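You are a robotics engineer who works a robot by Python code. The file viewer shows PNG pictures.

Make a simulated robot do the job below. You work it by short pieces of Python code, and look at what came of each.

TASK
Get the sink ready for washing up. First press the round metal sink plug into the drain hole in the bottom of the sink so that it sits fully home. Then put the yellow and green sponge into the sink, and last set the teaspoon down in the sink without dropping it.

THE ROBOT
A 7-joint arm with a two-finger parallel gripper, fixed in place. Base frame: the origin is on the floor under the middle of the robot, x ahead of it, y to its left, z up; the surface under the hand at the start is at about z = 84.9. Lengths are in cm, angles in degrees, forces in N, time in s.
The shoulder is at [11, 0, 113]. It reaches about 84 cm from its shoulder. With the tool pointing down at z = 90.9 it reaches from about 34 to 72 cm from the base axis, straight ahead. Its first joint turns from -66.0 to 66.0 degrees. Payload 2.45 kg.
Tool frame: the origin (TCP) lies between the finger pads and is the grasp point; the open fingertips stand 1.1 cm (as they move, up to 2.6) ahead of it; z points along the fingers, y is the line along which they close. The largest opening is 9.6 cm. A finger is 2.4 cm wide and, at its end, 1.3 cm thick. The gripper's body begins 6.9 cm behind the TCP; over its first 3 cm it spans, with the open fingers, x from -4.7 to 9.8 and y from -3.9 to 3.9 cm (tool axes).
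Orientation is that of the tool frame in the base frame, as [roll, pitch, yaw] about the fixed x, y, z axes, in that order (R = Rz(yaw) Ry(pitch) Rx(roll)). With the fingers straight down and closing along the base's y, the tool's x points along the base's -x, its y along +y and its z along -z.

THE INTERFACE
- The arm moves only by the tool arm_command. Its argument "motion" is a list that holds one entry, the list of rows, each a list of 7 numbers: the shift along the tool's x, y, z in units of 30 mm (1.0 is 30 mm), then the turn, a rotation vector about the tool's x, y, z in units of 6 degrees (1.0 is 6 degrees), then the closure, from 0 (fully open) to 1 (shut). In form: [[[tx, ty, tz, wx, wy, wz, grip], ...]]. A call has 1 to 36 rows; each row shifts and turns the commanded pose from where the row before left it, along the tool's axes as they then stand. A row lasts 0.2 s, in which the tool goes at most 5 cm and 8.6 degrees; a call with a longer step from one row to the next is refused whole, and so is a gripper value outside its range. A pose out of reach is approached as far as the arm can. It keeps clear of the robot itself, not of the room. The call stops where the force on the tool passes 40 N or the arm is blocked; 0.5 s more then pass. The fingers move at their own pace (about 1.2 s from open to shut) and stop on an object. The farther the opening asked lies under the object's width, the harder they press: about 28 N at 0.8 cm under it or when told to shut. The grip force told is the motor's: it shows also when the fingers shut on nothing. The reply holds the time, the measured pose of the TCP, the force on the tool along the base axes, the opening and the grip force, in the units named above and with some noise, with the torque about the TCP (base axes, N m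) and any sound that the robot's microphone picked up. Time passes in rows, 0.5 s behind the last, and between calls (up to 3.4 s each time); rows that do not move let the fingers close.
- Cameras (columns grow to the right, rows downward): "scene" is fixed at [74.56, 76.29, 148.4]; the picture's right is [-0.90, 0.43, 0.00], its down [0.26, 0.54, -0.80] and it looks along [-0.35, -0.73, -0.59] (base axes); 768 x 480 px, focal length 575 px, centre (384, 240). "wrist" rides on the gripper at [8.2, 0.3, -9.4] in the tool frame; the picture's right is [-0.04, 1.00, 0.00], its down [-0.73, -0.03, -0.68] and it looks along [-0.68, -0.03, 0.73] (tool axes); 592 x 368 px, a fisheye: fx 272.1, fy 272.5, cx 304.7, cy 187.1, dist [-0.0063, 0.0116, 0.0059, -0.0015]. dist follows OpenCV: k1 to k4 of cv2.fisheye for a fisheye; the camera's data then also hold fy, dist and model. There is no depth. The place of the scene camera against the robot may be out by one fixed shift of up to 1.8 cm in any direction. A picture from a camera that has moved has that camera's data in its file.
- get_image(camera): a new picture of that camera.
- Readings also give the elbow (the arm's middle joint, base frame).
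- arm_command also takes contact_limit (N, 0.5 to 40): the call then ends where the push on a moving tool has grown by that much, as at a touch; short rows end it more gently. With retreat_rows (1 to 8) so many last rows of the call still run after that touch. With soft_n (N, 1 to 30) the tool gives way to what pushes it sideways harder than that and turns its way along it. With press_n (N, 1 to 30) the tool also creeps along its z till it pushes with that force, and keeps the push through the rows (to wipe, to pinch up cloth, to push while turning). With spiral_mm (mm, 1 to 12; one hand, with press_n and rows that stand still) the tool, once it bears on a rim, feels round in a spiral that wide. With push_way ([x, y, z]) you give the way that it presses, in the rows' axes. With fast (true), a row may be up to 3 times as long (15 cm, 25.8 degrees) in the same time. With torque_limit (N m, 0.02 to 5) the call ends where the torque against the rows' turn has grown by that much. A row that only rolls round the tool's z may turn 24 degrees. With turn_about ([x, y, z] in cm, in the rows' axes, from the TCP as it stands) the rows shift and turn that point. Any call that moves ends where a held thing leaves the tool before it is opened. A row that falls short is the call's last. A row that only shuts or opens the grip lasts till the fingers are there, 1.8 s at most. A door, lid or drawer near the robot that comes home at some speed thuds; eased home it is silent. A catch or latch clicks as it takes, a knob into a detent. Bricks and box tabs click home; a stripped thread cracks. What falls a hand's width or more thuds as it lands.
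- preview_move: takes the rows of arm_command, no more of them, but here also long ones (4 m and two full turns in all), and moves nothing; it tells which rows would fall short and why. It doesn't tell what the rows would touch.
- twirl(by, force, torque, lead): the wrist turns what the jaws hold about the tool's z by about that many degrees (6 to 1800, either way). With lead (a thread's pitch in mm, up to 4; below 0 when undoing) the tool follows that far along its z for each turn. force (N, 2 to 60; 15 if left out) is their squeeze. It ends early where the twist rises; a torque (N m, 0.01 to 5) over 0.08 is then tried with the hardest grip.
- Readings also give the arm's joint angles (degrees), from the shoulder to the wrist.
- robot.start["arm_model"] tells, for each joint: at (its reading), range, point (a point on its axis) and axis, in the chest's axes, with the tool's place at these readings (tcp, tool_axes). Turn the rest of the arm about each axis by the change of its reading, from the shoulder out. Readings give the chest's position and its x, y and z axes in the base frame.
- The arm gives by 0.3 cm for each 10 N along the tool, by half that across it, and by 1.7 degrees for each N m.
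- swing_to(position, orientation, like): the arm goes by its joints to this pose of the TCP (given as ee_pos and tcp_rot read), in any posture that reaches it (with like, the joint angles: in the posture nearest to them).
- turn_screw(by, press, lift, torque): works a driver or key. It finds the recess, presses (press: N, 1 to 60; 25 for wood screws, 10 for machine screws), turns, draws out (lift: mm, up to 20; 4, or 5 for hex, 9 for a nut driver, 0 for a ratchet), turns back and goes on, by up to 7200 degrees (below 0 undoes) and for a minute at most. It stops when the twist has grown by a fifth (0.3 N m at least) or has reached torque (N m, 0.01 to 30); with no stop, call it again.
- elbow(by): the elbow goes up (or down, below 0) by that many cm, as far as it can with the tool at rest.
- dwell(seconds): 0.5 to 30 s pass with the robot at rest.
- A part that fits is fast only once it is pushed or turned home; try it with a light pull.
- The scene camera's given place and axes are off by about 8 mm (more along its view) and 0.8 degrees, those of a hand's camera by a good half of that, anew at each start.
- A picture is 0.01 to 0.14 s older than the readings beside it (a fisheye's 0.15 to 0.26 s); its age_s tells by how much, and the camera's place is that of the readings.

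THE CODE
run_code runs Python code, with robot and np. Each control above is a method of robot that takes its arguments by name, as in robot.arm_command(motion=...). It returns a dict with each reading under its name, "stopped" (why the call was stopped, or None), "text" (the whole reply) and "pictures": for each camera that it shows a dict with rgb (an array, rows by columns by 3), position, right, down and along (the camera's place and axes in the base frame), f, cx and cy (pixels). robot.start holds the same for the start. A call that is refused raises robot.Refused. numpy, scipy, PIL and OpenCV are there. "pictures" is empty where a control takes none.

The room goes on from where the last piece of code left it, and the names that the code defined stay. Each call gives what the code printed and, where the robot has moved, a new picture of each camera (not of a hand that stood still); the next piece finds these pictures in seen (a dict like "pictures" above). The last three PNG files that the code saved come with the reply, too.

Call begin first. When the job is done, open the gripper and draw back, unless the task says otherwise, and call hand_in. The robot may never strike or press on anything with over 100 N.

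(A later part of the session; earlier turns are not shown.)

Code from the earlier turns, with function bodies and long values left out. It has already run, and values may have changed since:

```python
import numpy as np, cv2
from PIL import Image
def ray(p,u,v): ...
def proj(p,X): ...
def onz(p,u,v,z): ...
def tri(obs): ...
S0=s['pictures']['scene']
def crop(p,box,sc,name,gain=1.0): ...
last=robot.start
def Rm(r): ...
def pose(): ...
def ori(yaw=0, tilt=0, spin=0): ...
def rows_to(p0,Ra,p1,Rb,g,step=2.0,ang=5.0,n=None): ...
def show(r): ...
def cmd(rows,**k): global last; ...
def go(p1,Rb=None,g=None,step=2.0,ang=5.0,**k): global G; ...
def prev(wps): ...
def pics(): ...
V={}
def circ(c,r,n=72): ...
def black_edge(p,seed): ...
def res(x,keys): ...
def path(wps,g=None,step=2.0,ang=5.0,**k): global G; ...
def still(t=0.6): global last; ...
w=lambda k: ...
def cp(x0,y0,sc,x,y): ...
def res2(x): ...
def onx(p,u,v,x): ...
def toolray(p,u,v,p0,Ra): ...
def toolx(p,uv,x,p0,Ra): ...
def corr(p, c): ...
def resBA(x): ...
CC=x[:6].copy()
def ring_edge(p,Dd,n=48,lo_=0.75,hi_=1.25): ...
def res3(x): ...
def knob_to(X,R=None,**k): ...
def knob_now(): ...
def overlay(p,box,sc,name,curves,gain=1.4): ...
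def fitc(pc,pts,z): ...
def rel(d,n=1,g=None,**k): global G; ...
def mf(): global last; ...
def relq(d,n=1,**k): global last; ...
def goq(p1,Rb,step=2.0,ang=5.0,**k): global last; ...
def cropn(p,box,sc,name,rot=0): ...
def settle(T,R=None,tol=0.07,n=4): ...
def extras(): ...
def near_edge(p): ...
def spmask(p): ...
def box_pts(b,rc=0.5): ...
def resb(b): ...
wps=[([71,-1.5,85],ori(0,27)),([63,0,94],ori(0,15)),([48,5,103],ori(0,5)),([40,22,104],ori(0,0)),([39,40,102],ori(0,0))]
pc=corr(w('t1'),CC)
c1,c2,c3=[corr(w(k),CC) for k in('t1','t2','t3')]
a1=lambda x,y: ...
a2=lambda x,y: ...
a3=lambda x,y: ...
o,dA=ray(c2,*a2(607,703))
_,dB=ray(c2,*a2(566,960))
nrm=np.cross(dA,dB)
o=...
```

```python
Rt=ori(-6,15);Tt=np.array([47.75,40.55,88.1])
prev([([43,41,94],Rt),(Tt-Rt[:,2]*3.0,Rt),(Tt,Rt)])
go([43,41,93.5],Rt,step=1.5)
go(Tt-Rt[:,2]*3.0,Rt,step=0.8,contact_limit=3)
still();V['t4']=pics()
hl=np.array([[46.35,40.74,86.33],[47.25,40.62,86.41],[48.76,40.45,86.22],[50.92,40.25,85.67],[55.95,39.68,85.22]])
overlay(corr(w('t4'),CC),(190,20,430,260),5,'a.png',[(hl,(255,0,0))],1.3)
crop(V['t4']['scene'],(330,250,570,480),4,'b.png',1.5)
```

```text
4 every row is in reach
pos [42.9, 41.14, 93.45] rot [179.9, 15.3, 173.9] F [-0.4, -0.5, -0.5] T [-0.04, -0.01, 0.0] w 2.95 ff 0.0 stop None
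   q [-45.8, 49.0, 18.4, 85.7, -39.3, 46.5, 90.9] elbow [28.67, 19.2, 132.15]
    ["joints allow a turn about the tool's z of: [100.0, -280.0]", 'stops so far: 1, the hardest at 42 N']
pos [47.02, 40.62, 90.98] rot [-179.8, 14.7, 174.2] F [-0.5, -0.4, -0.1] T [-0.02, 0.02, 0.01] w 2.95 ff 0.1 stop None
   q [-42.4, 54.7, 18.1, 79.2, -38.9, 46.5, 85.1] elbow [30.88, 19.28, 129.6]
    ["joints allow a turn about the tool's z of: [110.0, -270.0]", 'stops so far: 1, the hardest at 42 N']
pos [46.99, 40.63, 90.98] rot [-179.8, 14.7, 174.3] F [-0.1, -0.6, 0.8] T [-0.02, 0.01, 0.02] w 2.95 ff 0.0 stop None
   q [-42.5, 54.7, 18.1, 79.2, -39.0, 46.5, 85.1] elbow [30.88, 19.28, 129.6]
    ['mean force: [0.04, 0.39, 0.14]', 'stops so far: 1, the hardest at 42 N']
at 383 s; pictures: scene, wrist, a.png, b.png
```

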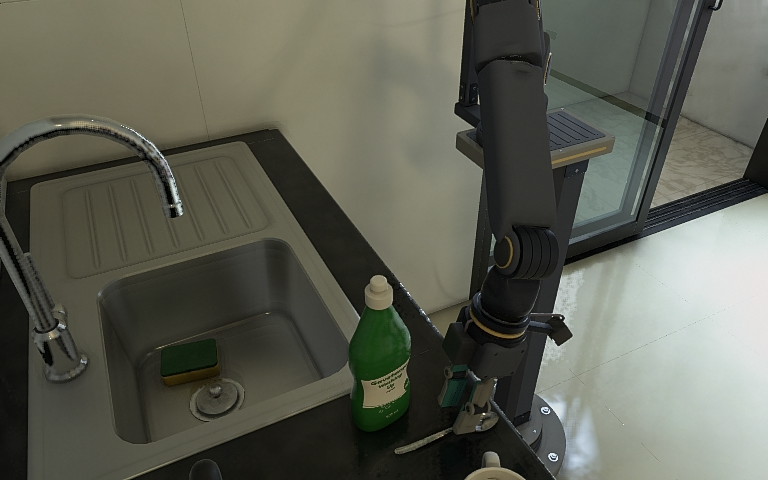

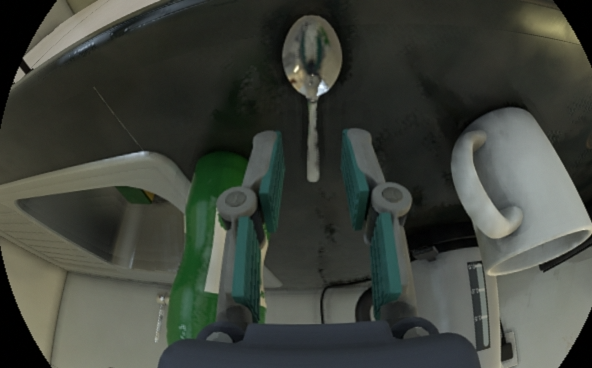

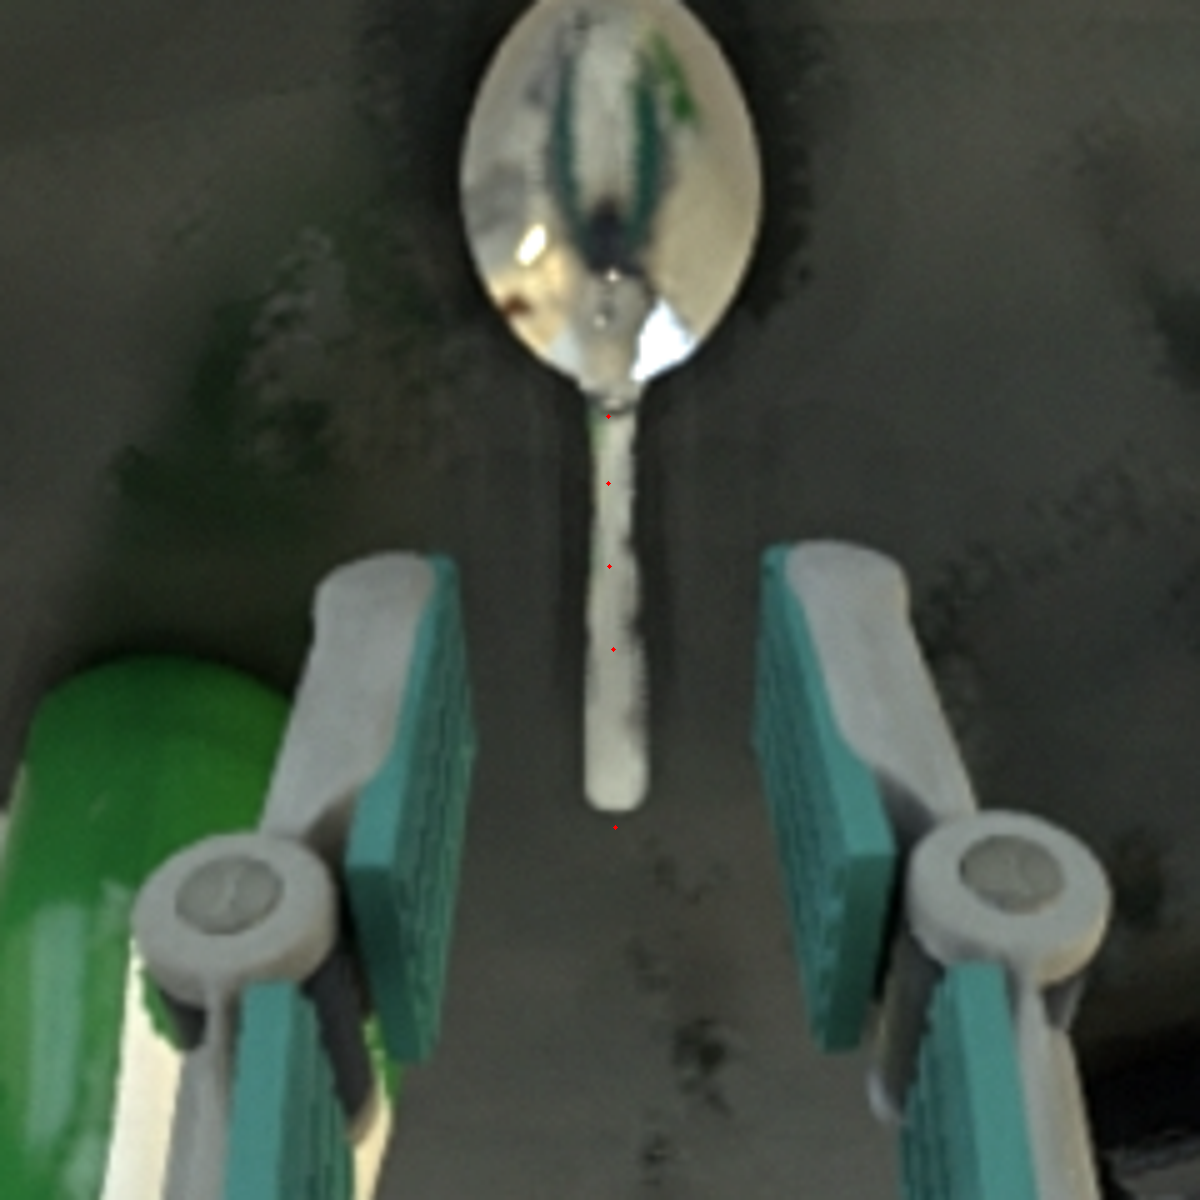

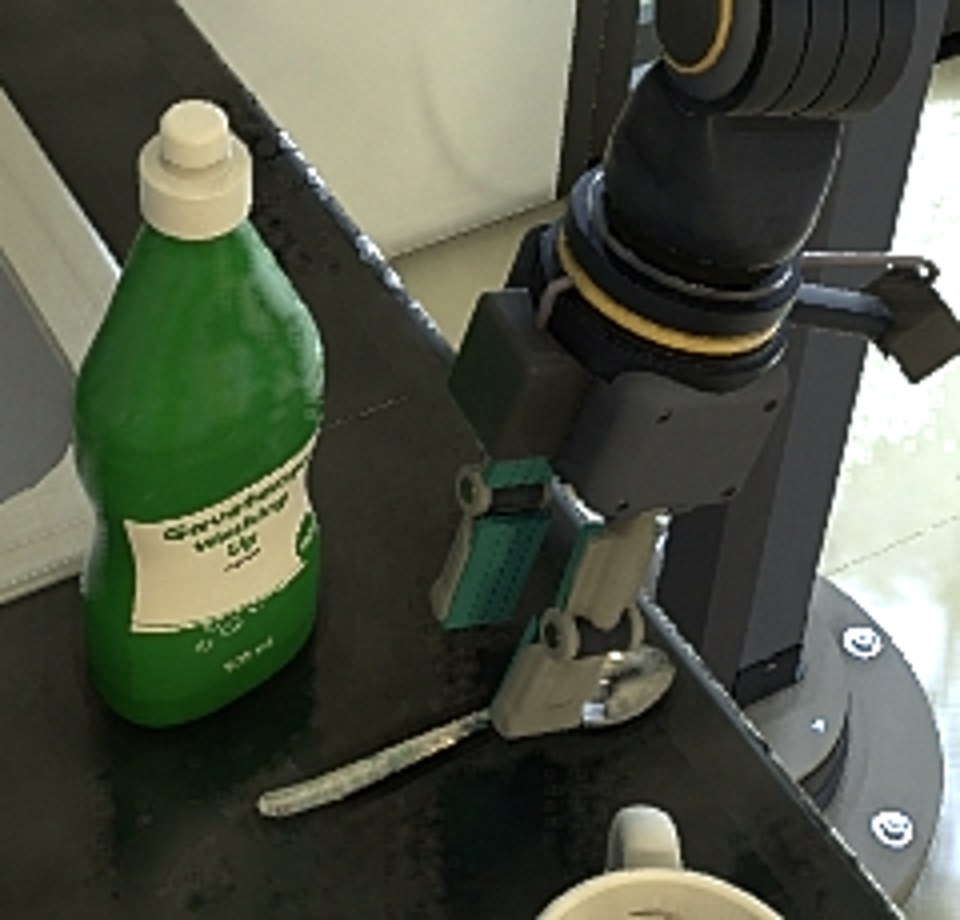

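```python
go(Tt+[0.05,0,0.3],Rt,step=0.5,contact_limit=2.5)
if not last['stopped']:
    rel([0,0,-1.0],10,contact_limit=2.0)
mf();ztouch=last['ee_pos'][2];print('touch',last['ee_pos'])
rel([0,0,0.32],2);still()
V['t5']=pics()
crop(w('t5'),(190,20,430,260),5,'a.png',1.3)
```

```text
pos [47.78, 40.55, 88.55] rot [-180.0, 15.1, 173.9] F [-0.4, 0.4, -0.3] T [0.02, 0.0, -0.02] w 2.95 ff 0.1 stop None
   q [-42.9, 58.1, 16.5, 77.6, -39.9, 44.1, 85.9] elbow [31.4, 20.23, 127.57]
    ["joints allow a turn about the tool's z of: [110.0, -270.0]", 'stops so far: 1, the hardest at 42 N']
pos [47.8, 40.5, 87.82] rot [-180.0, 15.1, 173.9] F [0.0, 0.4, 0.2] T [0.01, -0.03, 0.01] w 2.95 ff 0.1 stop stopped in row 9: the force on the tool changed by as much as was asked; the commanded pose now lies on the row's line, as far along as the tool got
   q [-43.2, 58.7, 16.1, 77.7, -40.1, 43.4, 86.3] elbow [31.75, 20.32, 127.31]
    ["joints allow a turn about the tool's z of: [110.0, -270.0]", 'stops so far: 1, the hardest at 42 N', "stopped in row 9: the force on the tool changed by as much as was asked; the commanded pose now lies on the row's line, as far along as the tool got"]
touch [47.81, 40.5, 87.82]
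pos [47.77, 40.38, 88.1] rot [-180.0, 15.1, 173.9] F [-0.6, -0.1, -0.1] T [0.0, 0.02, 0.0] w 2.95 ff 0.1 stop None
   q [-43.1, 58.3, 16.2, 77.8, -39.9, 43.7, 86.0] elbow [31.62, 20.41, 127.73]
    ["joints allow a turn about the tool's z of: [110.0, -270.0]", 'stops so far: 1, the hardest at 42 N']
pos [47.77, 40.38, 88.09] rot [-180.0, 15.1, 173.9] F [0.1, -1.4, 0.7] T [-0.04, 0.01, -0.01] w 2.95 ff 0.0 stop None
   q [-43.1, 58.3, 16.2, 77.8, -39.9, 43.7, 86.1] elbow [31.62, 20.41, 127.73]
    ['mean force: [-0.34, 0.3, 0.02]', 'stops so far: 1, the hardest at 42 N']
at 389 s; pictures: scene, wrist, a.png
```

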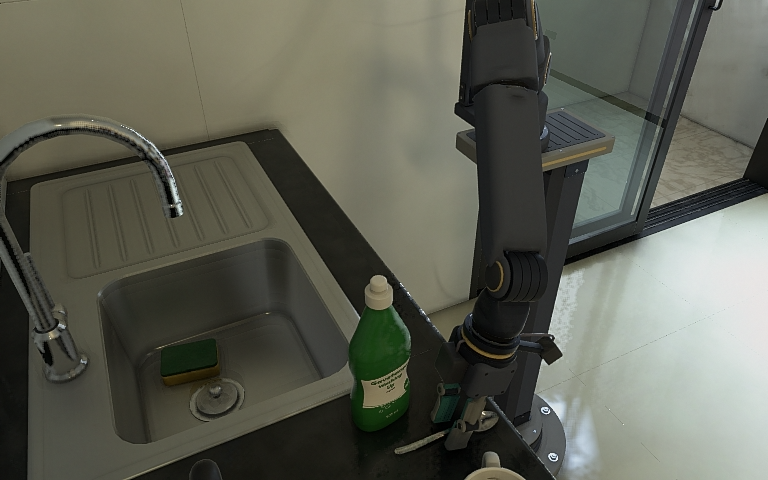

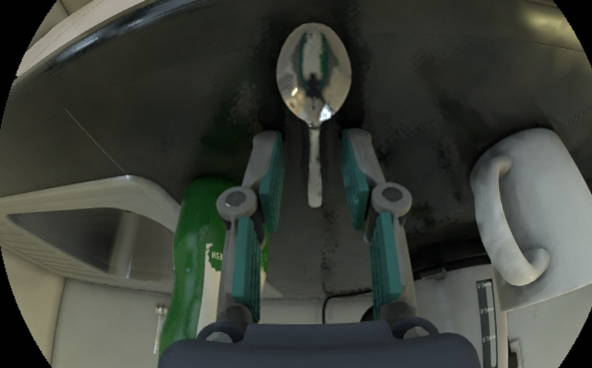

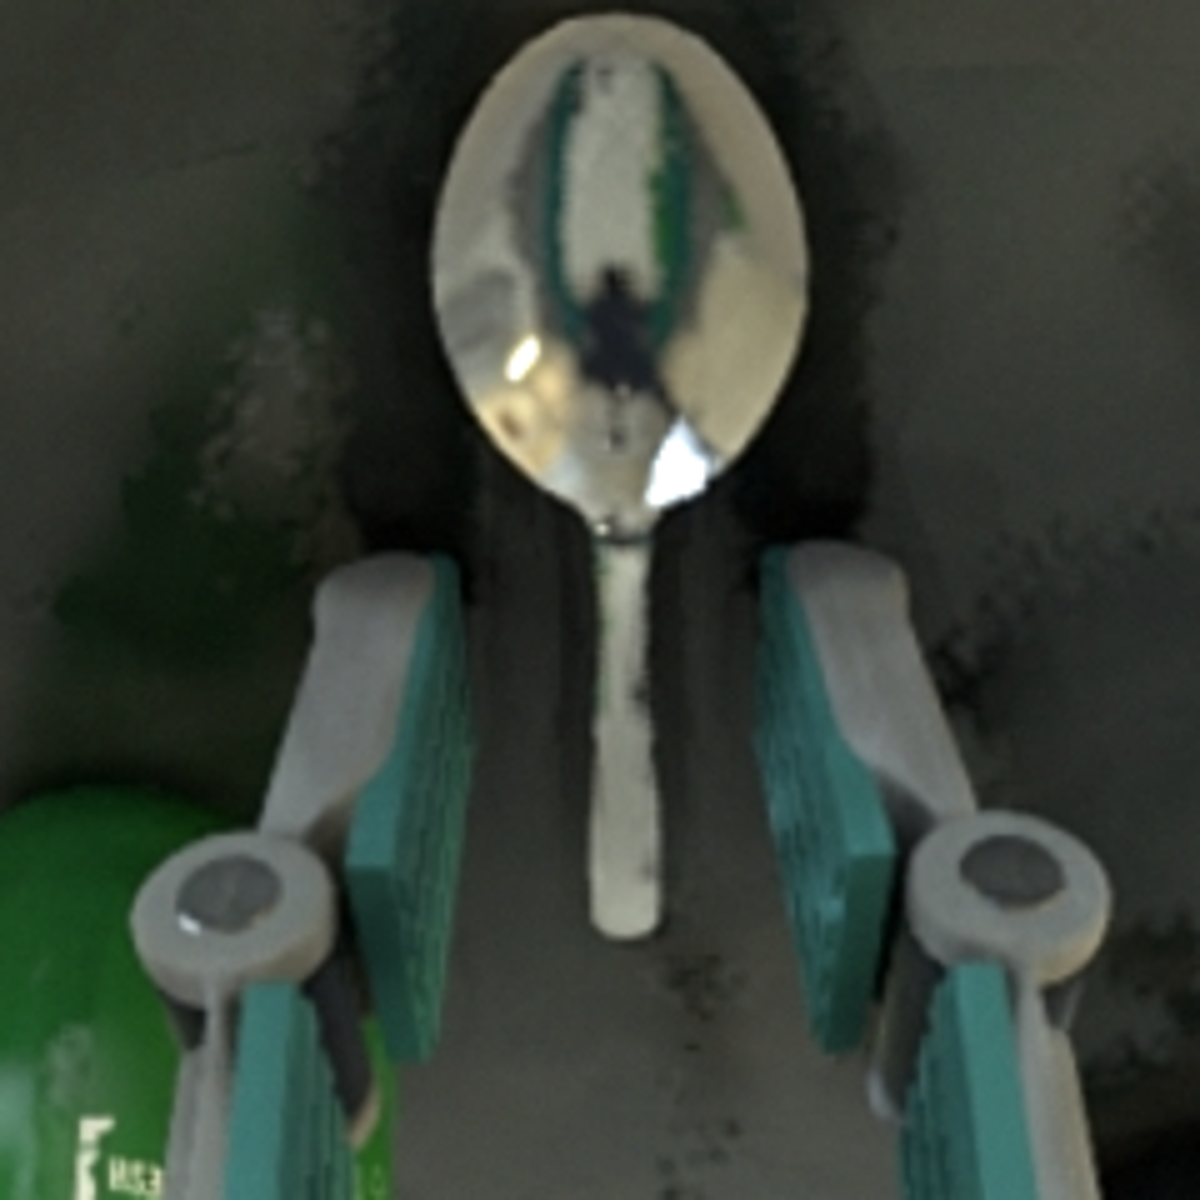

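```python
relq([0,0.08,0],1)
rows=[[0,0,0,0,0,0,1-wd/9.6] for wd in np.linspace(2.5,0.9,5)];cmd(rows)
G=1.0;cmd([[0,0,0,0,0,0,G]])
still();ptg,Rtg=pose();V['t6']=pics()
rel([0,0,1.5],6);still();V['t7']=pics()
crop(w('t6'),(190,20,430,260),4,'a.png',1.3)
crop(w('t7'),(190,20,430,260),4,'b.png',1.3)
crop(V['t7']['scene'],(370,370,530,480),7,'c.png',1.5)
```

```text
pos [47.76, 40.64, 88.17] rot [-180.0, 15.1, 173.9] F [-0.2, 0.0, -0.6] T [0.02, -0.03, 0.01] w 0.97 ff 0.2 stop None
   q [-43.2, 58.4, 16.2, 77.5, -39.9, 43.9, 86.1] elbow [31.42, 20.37, 127.71]
    ['mean force: [0.07, -0.1, -0.21]', "joints allow a turn about the tool's z of: [110.0, -270.0]", 'stops so far: 1, the hardest at 42 N']
pos [47.76, 40.64, 88.17] rot [-180.0, 15.1, 173.9] F [0.4, -0.1, -1.1] T [-0.02, 0.01, -0.02] w 0.6 ff 26.9 stop None
   q [-43.2, 58.4, 16.2, 77.5, -39.9, 43.9, 86.1] elbow [31.42, 20.37, 127.71]
    ['mean force: [-0.01, -0.1, 0.07]', "joints allow a turn about the tool's z of: [110.0, -270.0]", 'stops so far: 1, the hardest at 42 N']
pos [47.75, 40.64, 88.17] rot [-180.0, 15.1, 173.9] F [0.2, -0.1, 0.4] T [0.01, 0.04, -0.01] w 0.6 ff 26.9 stop None
   q [-43.2, 58.4, 16.2, 77.5, -39.9, 43.9, 86.1] elbow [31.42, 20.37, 127.71]
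    ['mean force: [0.16, -0.19, -0.15]', 'stops so far: 1, the hardest at 42 N']
pos [47.78, 40.6, 89.6] rot [-180.0, 15.1, 173.9] F [0.1, 0.7, 0.3] T [-0.01, -0.02, 0.0] w 0.6 ff 27.0 stop None
   q [-42.8, 56.8, 16.7, 77.8, -39.2, 45.1, 85.2] elbow [31.25, 19.83, 128.08]
    ["joints allow a turn about the tool's z of: [110.0, -270.0]", 'stops so far: 1, the hardest at 42 N']
pos [47.77, 40.61, 89.57] rot [-180.0, 15.1, 173.9] F [-0.6, -0.2, 0.7] T [-0.02, 0.02, 0.02] w 0.6 ff 27.1 stop None
   q [-42.9, 56.8, 16.7, 77.8, -39.2, 45.1, 85.2] elbow [31.25, 19.83, 128.08]
    ['mean force: [-0.03, -0.43, -0.29]', 'stops so far: 1, the hardest at 42 N']
at 395 s; pictures: scene, wrist, a.png, b.png, c.png
```

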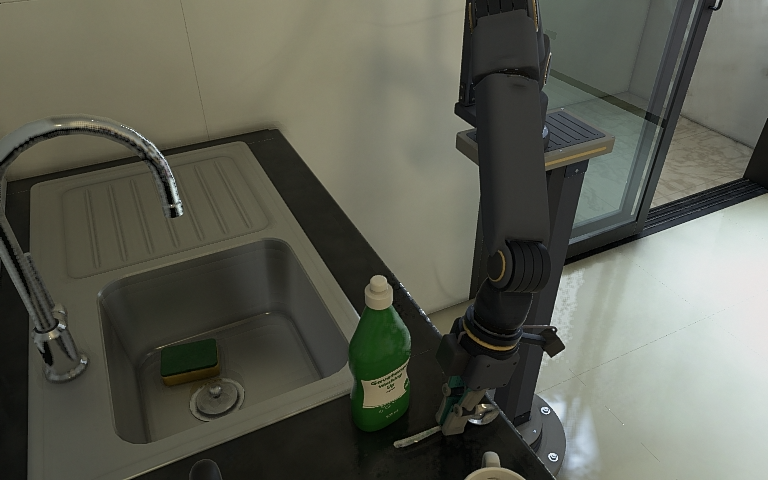

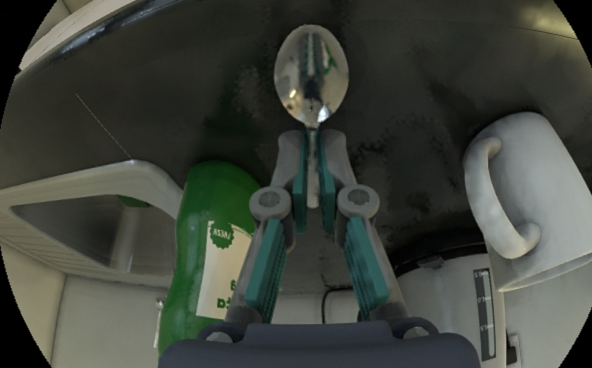

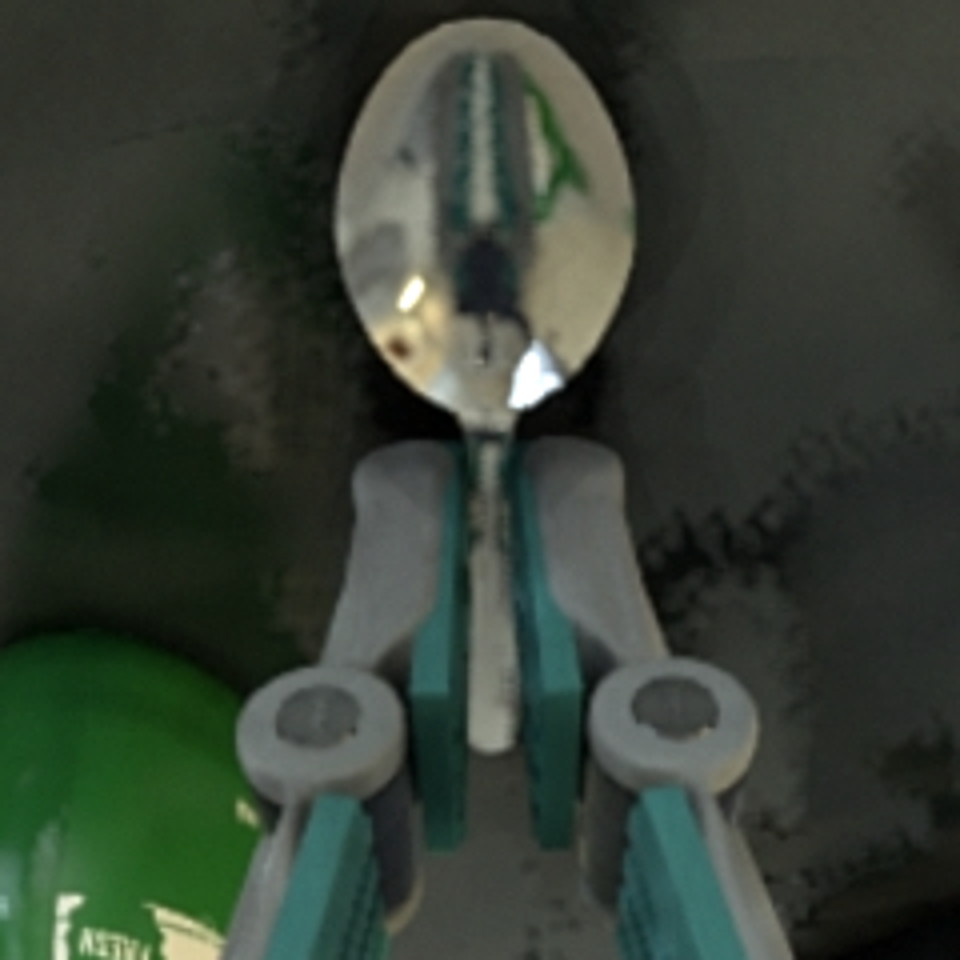

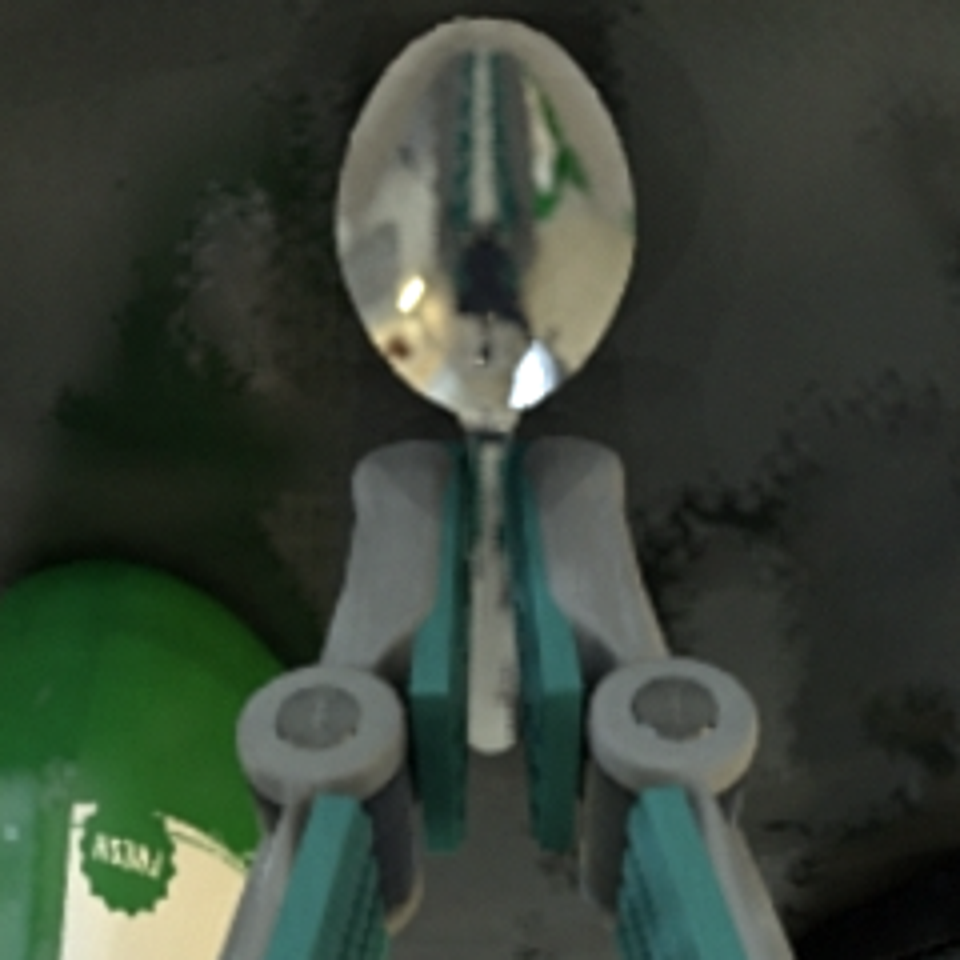

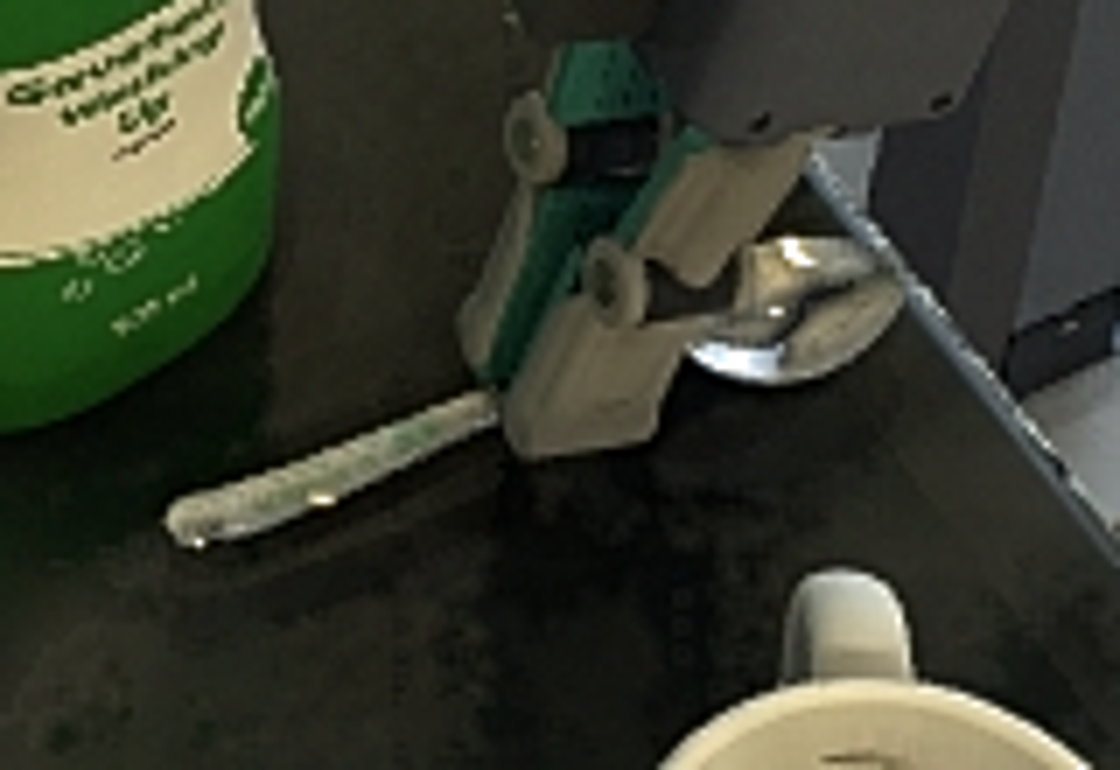

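```python
Rz=ori(0,15.1)
wps=[([44,41,93],Rt),([39.5,40,95],Rt),([39.5,24,95],Rz),([46,15,95],Rz),([61,15.5,92],Rz)]
prev(wps+[([66,16,85],Rz),([70.3,16.3,79],Rz),([70.3,16.3,70.5],Rz)])
path(wps,step=1.5)
still()
```

```text
16 every row is in reach
pos [58.49, 15.3, 92.61] rot [-179.9, 14.9, 179.8] F [0.0, 0.0, 0.6] T [-0.01, 0.0, -0.01] w 0.6 ff 27.4 stop None
   q [-5.5, 44.1, 20.4, 99.1, -40.2, 30.1, 52.7] elbow [35.12, 3.4, 134.43]
    ["joints allow a turn about the tool's z of: [200.0, -240.0]", 'stops so far: 1, the hardest at 42 N']
pos [61.09, 15.5, 91.97] rot [-179.9, 14.8, 179.8] F [-0.1, 0.2, 0.0] T [0.01, -0.01, 0.01] w 0.6 ff 27.8 stop None
   q [-4.8, 48.2, 21.2, 92.1, -39.2, 33.0, 49.3] elbow [36.46, 3.08, 132.83]
    ["joints allow a turn about the tool's z of: [200.0, -240.0]", 'stops so far: 1, the hardest at 42 N']
pos [61.07, 15.5, 92.0] rot [-179.9, 14.9, 179.8] F [-0.1, -0.2, 0.5] T [-0.01, -0.01, -0.01] w 0.6 ff 27.2 stop None
   q [-4.8, 48.1, 21.1, 92.2, -39.3, 32.9, 49.4] elbow [36.65, 3.1, 132.84]
    ['mean force: [-0.31, 0.0, -0.45]', 'stops so far: 1, the hardest at 42 N']
at 404 s; pictures: scene, wrist
```

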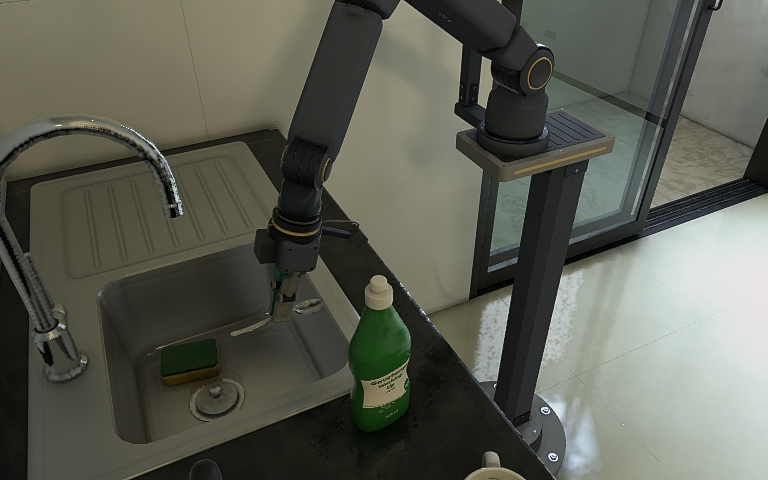

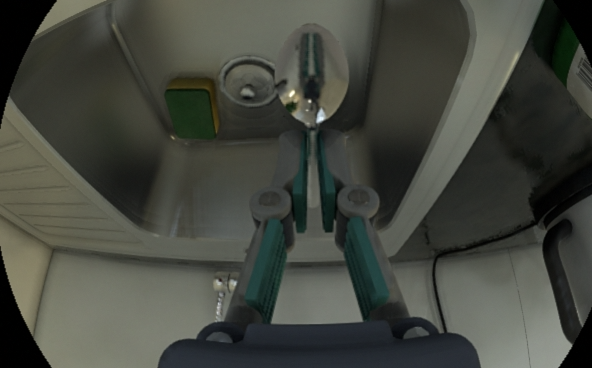

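```python
path([([66,16,85],Rz),([70.3,16.3,79],Rz)],step=1.2)
go([70.3,16.3,72.2],Rz,step=0.8,contact_limit=3)
go([70.3,16.3,70.5],Rz,step=0.1,contact_limit=1.8)
still();V['t8']=pics()
crop(w('t8'),(100,0,500,260),3,'a.png',1.7)
```

```text
pos [70.2, 16.34, 79.07] rot [179.9, 15.3, -180.0] F [0.0, -0.2, -0.1] T [0.0, -0.01, 0.04] w 0.6 ff 27.4 stop None
   q [-7.7, 78.2, 20.6, 55.3, -38.8, 37.6, 38.5] elbow [42.4, 5.13, 116.96]
    ["joints allow a turn about the tool's z of: [170.0, -220.0]", 'stops so far: 1, the hardest at 42 N']
pos [70.38, 16.44, 72.17] rot [180.0, 15.2, -179.9] F [0.3, -0.8, -1.3] T [0.02, 0.0, 0.01] w 0.6 ff 27.0 stop None
   q [-9.5, 89.6, 19.8, 44.4, -38.4, 36.2, 36.4] elbow [42.75, 6.38, 110.49]
    ["joints allow a turn about the tool's z of: [160.0, -220.0]", 'stops so far: 1, the hardest at 42 N']
pos [70.32, 16.22, 71.25] rot [180.0, 15.2, -179.9] F [-0.7, 0.9, 0.2] T [0.0, 0.0, -0.02] w 0.6 ff 27.2 stop stopped in row 13: the force on the tool changed by as much as was asked; the commanded pose now lies on the row's line, as far along as the tool got
   q [-9.6, 91.5, 19.9, 42.3, -38.2, 36.3, 35.6] elbow [42.53, 6.28, 109.82]
    ["joints allow a turn about the tool's z of: [160.0, -210.0]", 'stops so far: 1, the hardest at 42 N', "stopped in row 13: the force on the tool changed by as much as was asked; the commanded pose now lies on the row's line, as far along as the tool got"]
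pos [70.32, 16.22, 71.26] rot [180.0, 15.2, -179.9] F [-0.4, 0.7, 0.0] T [0.03, 0.01, 0.02] w 0.6 ff 27.0 stop None
   q [-9.6, 91.4, 19.9, 42.3, -38.2, 36.3, 35.6] elbow [42.53, 6.28, 109.82]
    ['mean force: [-0.36, -0.18, 0.13]', 'stops so far: 1, the hardest at 42 N']
at 415 s; pictures: scene, wrist, a.png
```

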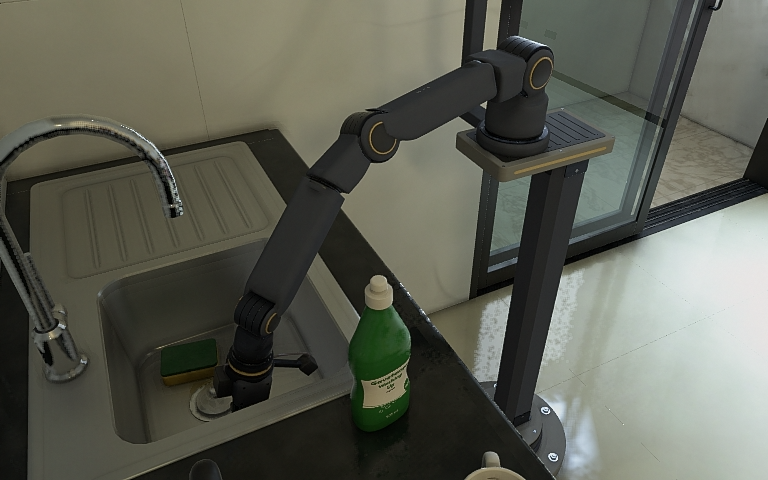

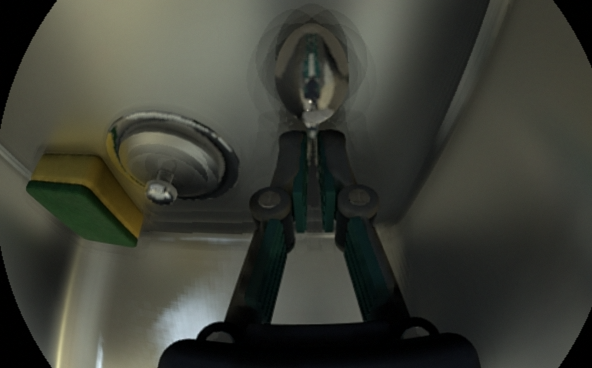

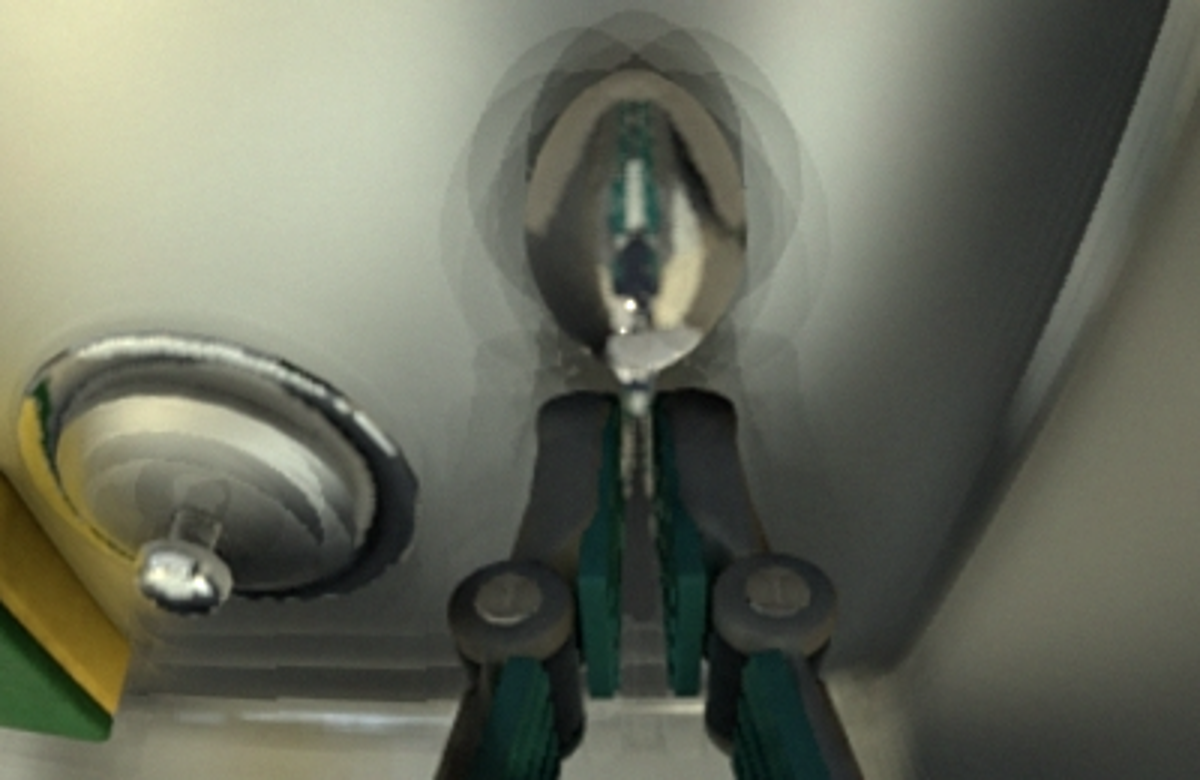

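```python
for i in range(6):
    relq([-0.02,0,-0.08],2);F=mf();print(F,last['ee_pos'],last['wrist_torque'])
    if F[2]>0.9:break
```

```text
[0.09 0.27 0.04] [70.32, 16.22, 71.26] [0.0, 0.01, 0.01]
[ 0.59 -0.56  2.69] [70.28, 16.26, 71.25] [0.02, 0.02, -0.03]
at 417 s; pictures: scene, wrist
```

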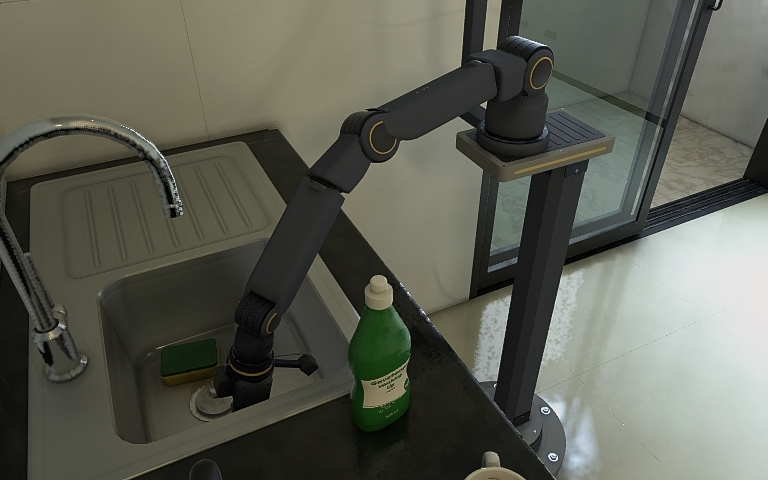

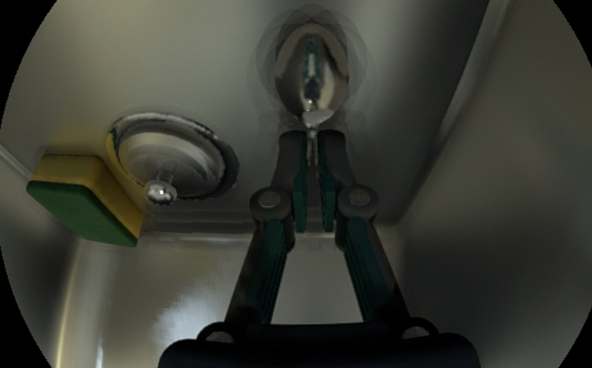

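```python
relq([0.01,0,0.05],1);print(mf())
rows=[[0,0,0,0,0,0,1-wd/9.6] for wd in (0.4,0.7,1.0,1.4,1.8,2.3,2.8,3.2)];G=rows[-1][-1];cmd(rows)
still()
rel([0,0,2.0],5);rel([0,0,4.5],4);still()
V['t9']=pics()
crop(w('t9'),(100,0,500,260),3,'a.png',1.7)
```

```text
[-0.16 -0.51  3.24]
pos [70.32, 16.23, 71.22] rot [179.8, 14.9, -179.9] F [-0.4, -0.1, 0.3] T [0.03, 0.0, -0.02] w 3.16 ff 0.0 stop None
   q [-9.5, 91.8, 20.3, 41.6, -37.9, 36.8, 35.0] elbow [42.29, 6.11, 109.32]
    ['mean force: [-0.15, -0.16, 0.53]', "joints allow a turn about the tool's z of: [160.0, -210.0]", 'stops so far: 1, the hardest at 42 N']
pos [70.32, 16.23, 71.22] rot [179.8, 14.9, -179.9] F [1.4, 0.4, -0.3] T [0.02, 0.0, 0.04] w 3.16 ff 0.1 stop None
   q [-9.5, 91.8, 20.3, 41.6, -37.9, 36.8, 35.0] elbow [42.29, 6.11, 109.32]
    ['mean force: [0.21, -0.06, 0.19]', 'stops so far: 1, the hardest at 42 N']
pos [70.25, 16.43, 73.04] rot [179.8, 15.0, -179.9] F [0.3, 0.1, 0.1] T [0.05, -0.03, 0.01] w 3.16 ff 0.1 stop None
   q [-9.2, 87.8, 19.6, 46.4, -37.9, 36.2, 36.4] elbow [42.92, 5.94, 111.86]
    ["joints allow a turn about the tool's z of: [170.0, -220.0]", 'stops so far: 1, the hardest at 42 N']
pos [70.3, 16.25, 77.57] rot [179.8, 14.9, -179.9] F [-0.3, 0.2, -0.6] T [0.03, -0.01, -0.03] w 3.16 ff 0.0 stop None
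   q [-8.3, 80.4, 19.5, 53.0, -37.0, 37.3, 36.9] elbow [42.75, 5.54, 116.17]
    ["joints allow a turn about the tool's z of: [170.0, -220.0]", 'stops so far: 1, the hardest at 42 N']
pos [70.31, 16.27, 77.6] rot [179.8, 14.9, -179.9] F [0.1, -0.6, 0.1] T [0.02, 0.01, -0.04] w 3.16 ff 0.1 stop None
   q [-8.3, 80.5, 19.5, 52.9, -37.0, 37.4, 36.9] elbow [42.75, 5.54, 116.17]
    ['mean force: [0.24, -0.13, 0.09]', 'stops so far: 1, the hardest at 42 N']
at 425 s; pictures: scene, wrist, a.png
```

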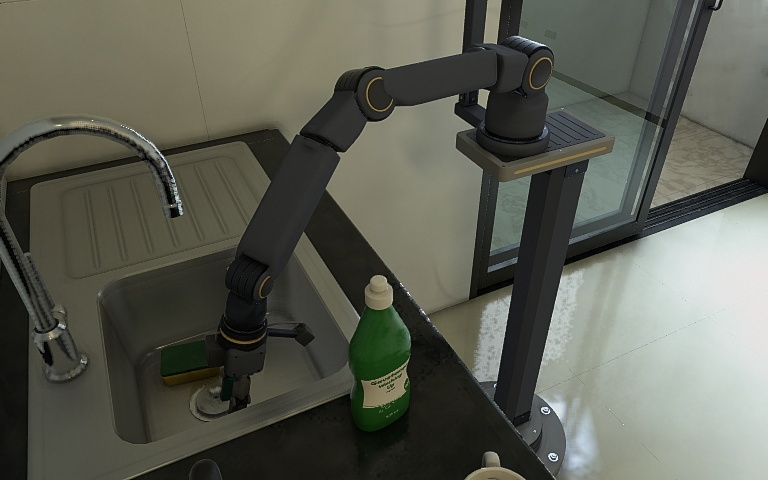

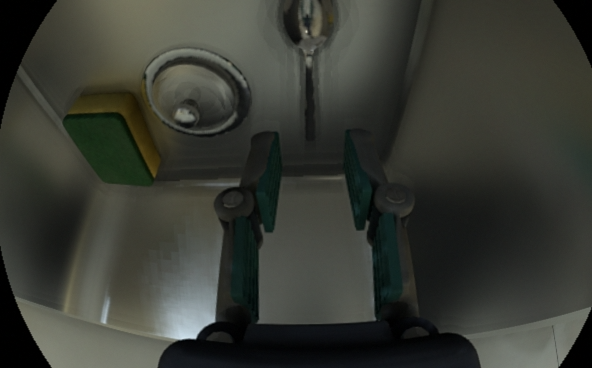

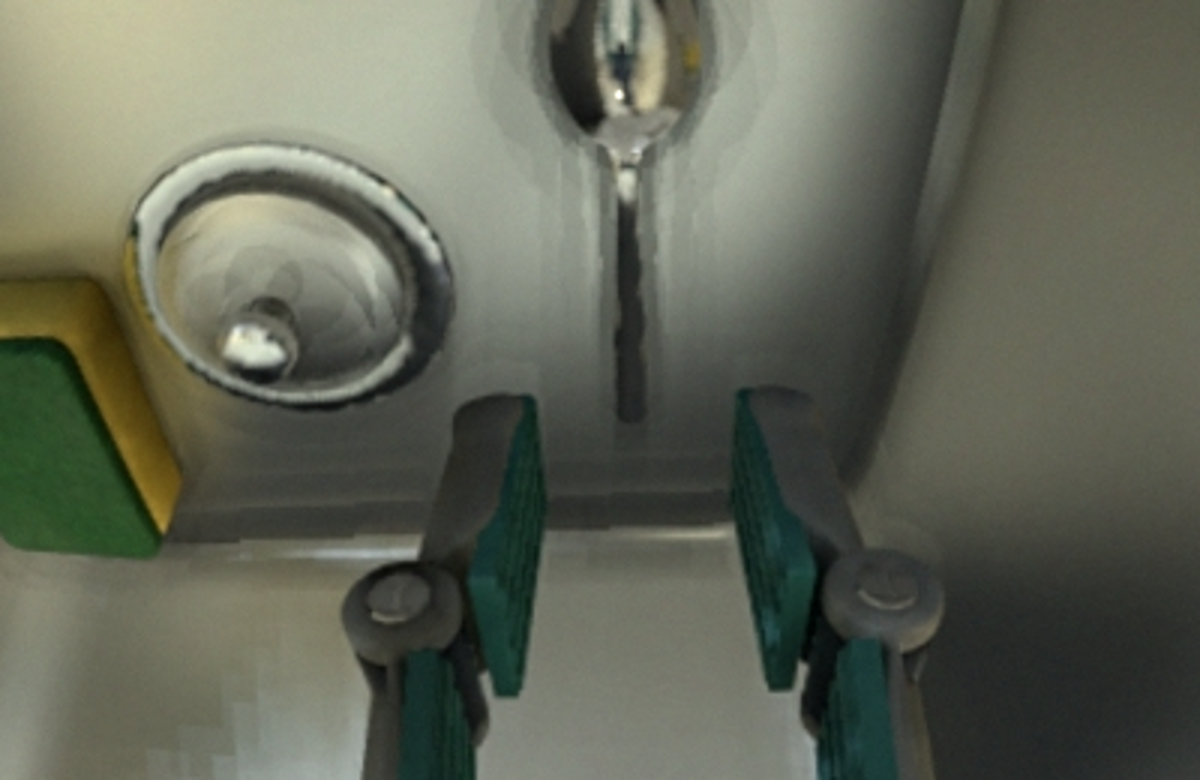

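```python
path([([69,15.5,81],ori(0,14)),([65,13,86],ori(0,10)),([60,8,92],ori(0,4))])
G=0.0;cmd([[0,0,0,0,0,0,G]]);still();V['f1']=pics()
crop(w('f1'),(150,10,480,200),4,'a.png',1.5)
path([([50,3,101],ori(0,0)),([41,-2,106],ori(0,0))]);still(1.5)
V['f2']=pics()
Sf=V['f2']['scene']
crop(Sf,(140,320,290,440),8,'b.png',1.7)
d=np.abs(Sf['rgb'].astype(float)-S0['rgb'].astype(float)).mean(2)
Image.fromarray(np.clip(cv2.GaussianBlur(d,(0,0),1)*5,0,255).astype(np.uint8)).save('c.png')
```

```text
pos [59.91, 8.01, 91.91] rot [180.0, 3.9, 179.9] F [0.5, -0.5, 0.9] T [0.01, -0.02, 0.01] w 3.16 ff 0.1 stop None
   q [8.4, 50.2, 27.3, 88.9, -31.2, 44.5, 31.8] elbow [37.2, -2.61, 131.66]
    ["joints allow a turn about the tool's z of: [200.0, -220.0]", 'stops so far: 1, the hardest at 42 N']
pos [59.92, 8.03, 91.9] rot [-180.0, 3.9, 179.9] F [0.0, 0.9, 0.4] T [0.02, 0.0, 0.07] w 9.59 ff 0.1 stop None
   q [8.4, 50.2, 27.3, 88.9, -31.2, 44.5, 31.7] elbow [36.94, -2.37, 131.69]
    ['mean force: [-0.04, -0.05, 0.07]', "joints allow a turn about the tool's z of: [200.0, -220.0]", 'stops so far: 1, the hardest at 42 N']
pos [59.92, 8.03, 91.9] rot [-180.0, 3.9, 179.9] F [1.1, 0.0, -1.1] T [-0.01, -0.01, 0.0] w 9.59 ff 0.0 stop None
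   q [8.4, 50.2, 27.3, 88.9, -31.2, 44.5, 31.7] elbow [36.94, -2.37, 131.69]
    ['mean force: [-0.05, 0.04, -0.22]', 'stops so far: 1, the hardest at 42 N']
pos [40.79, -1.98, 106.05] rot [-180.0, 0.5, -180.0] F [-0.8, 0.3, 0.3] T [-0.01, -0.01, -0.01] w 9.59 ff 0.1 stop None
   q [40.0, 5.4, 38.0, 126.3, -4.4, 48.9, 0.7] elbow [16.11, -2.06, 144.77]
    ["joints allow a turn about the tool's z of: [170.0, -180.0]", 'stops so far: 1, the hardest at 42 N']
pos [40.83, -1.97, 106.03] rot [-179.9, 0.4, -180.0] F [0.4, 0.4, -0.7] T [0.03, 0.0, 0.0] w 9.59 ff 0.1 stop None
   q [39.8, 5.6, 38.0, 126.1, -4.6, 49.1, 1.0] elbow [16.11, -2.25, 144.94]
    ['mean force: [0.1, 0.08, 0.06]', 'stops so far: 1, the hardest at 42 N']
at 434 s; pictures: scene, wrist, a.png, b.png, c.png
```

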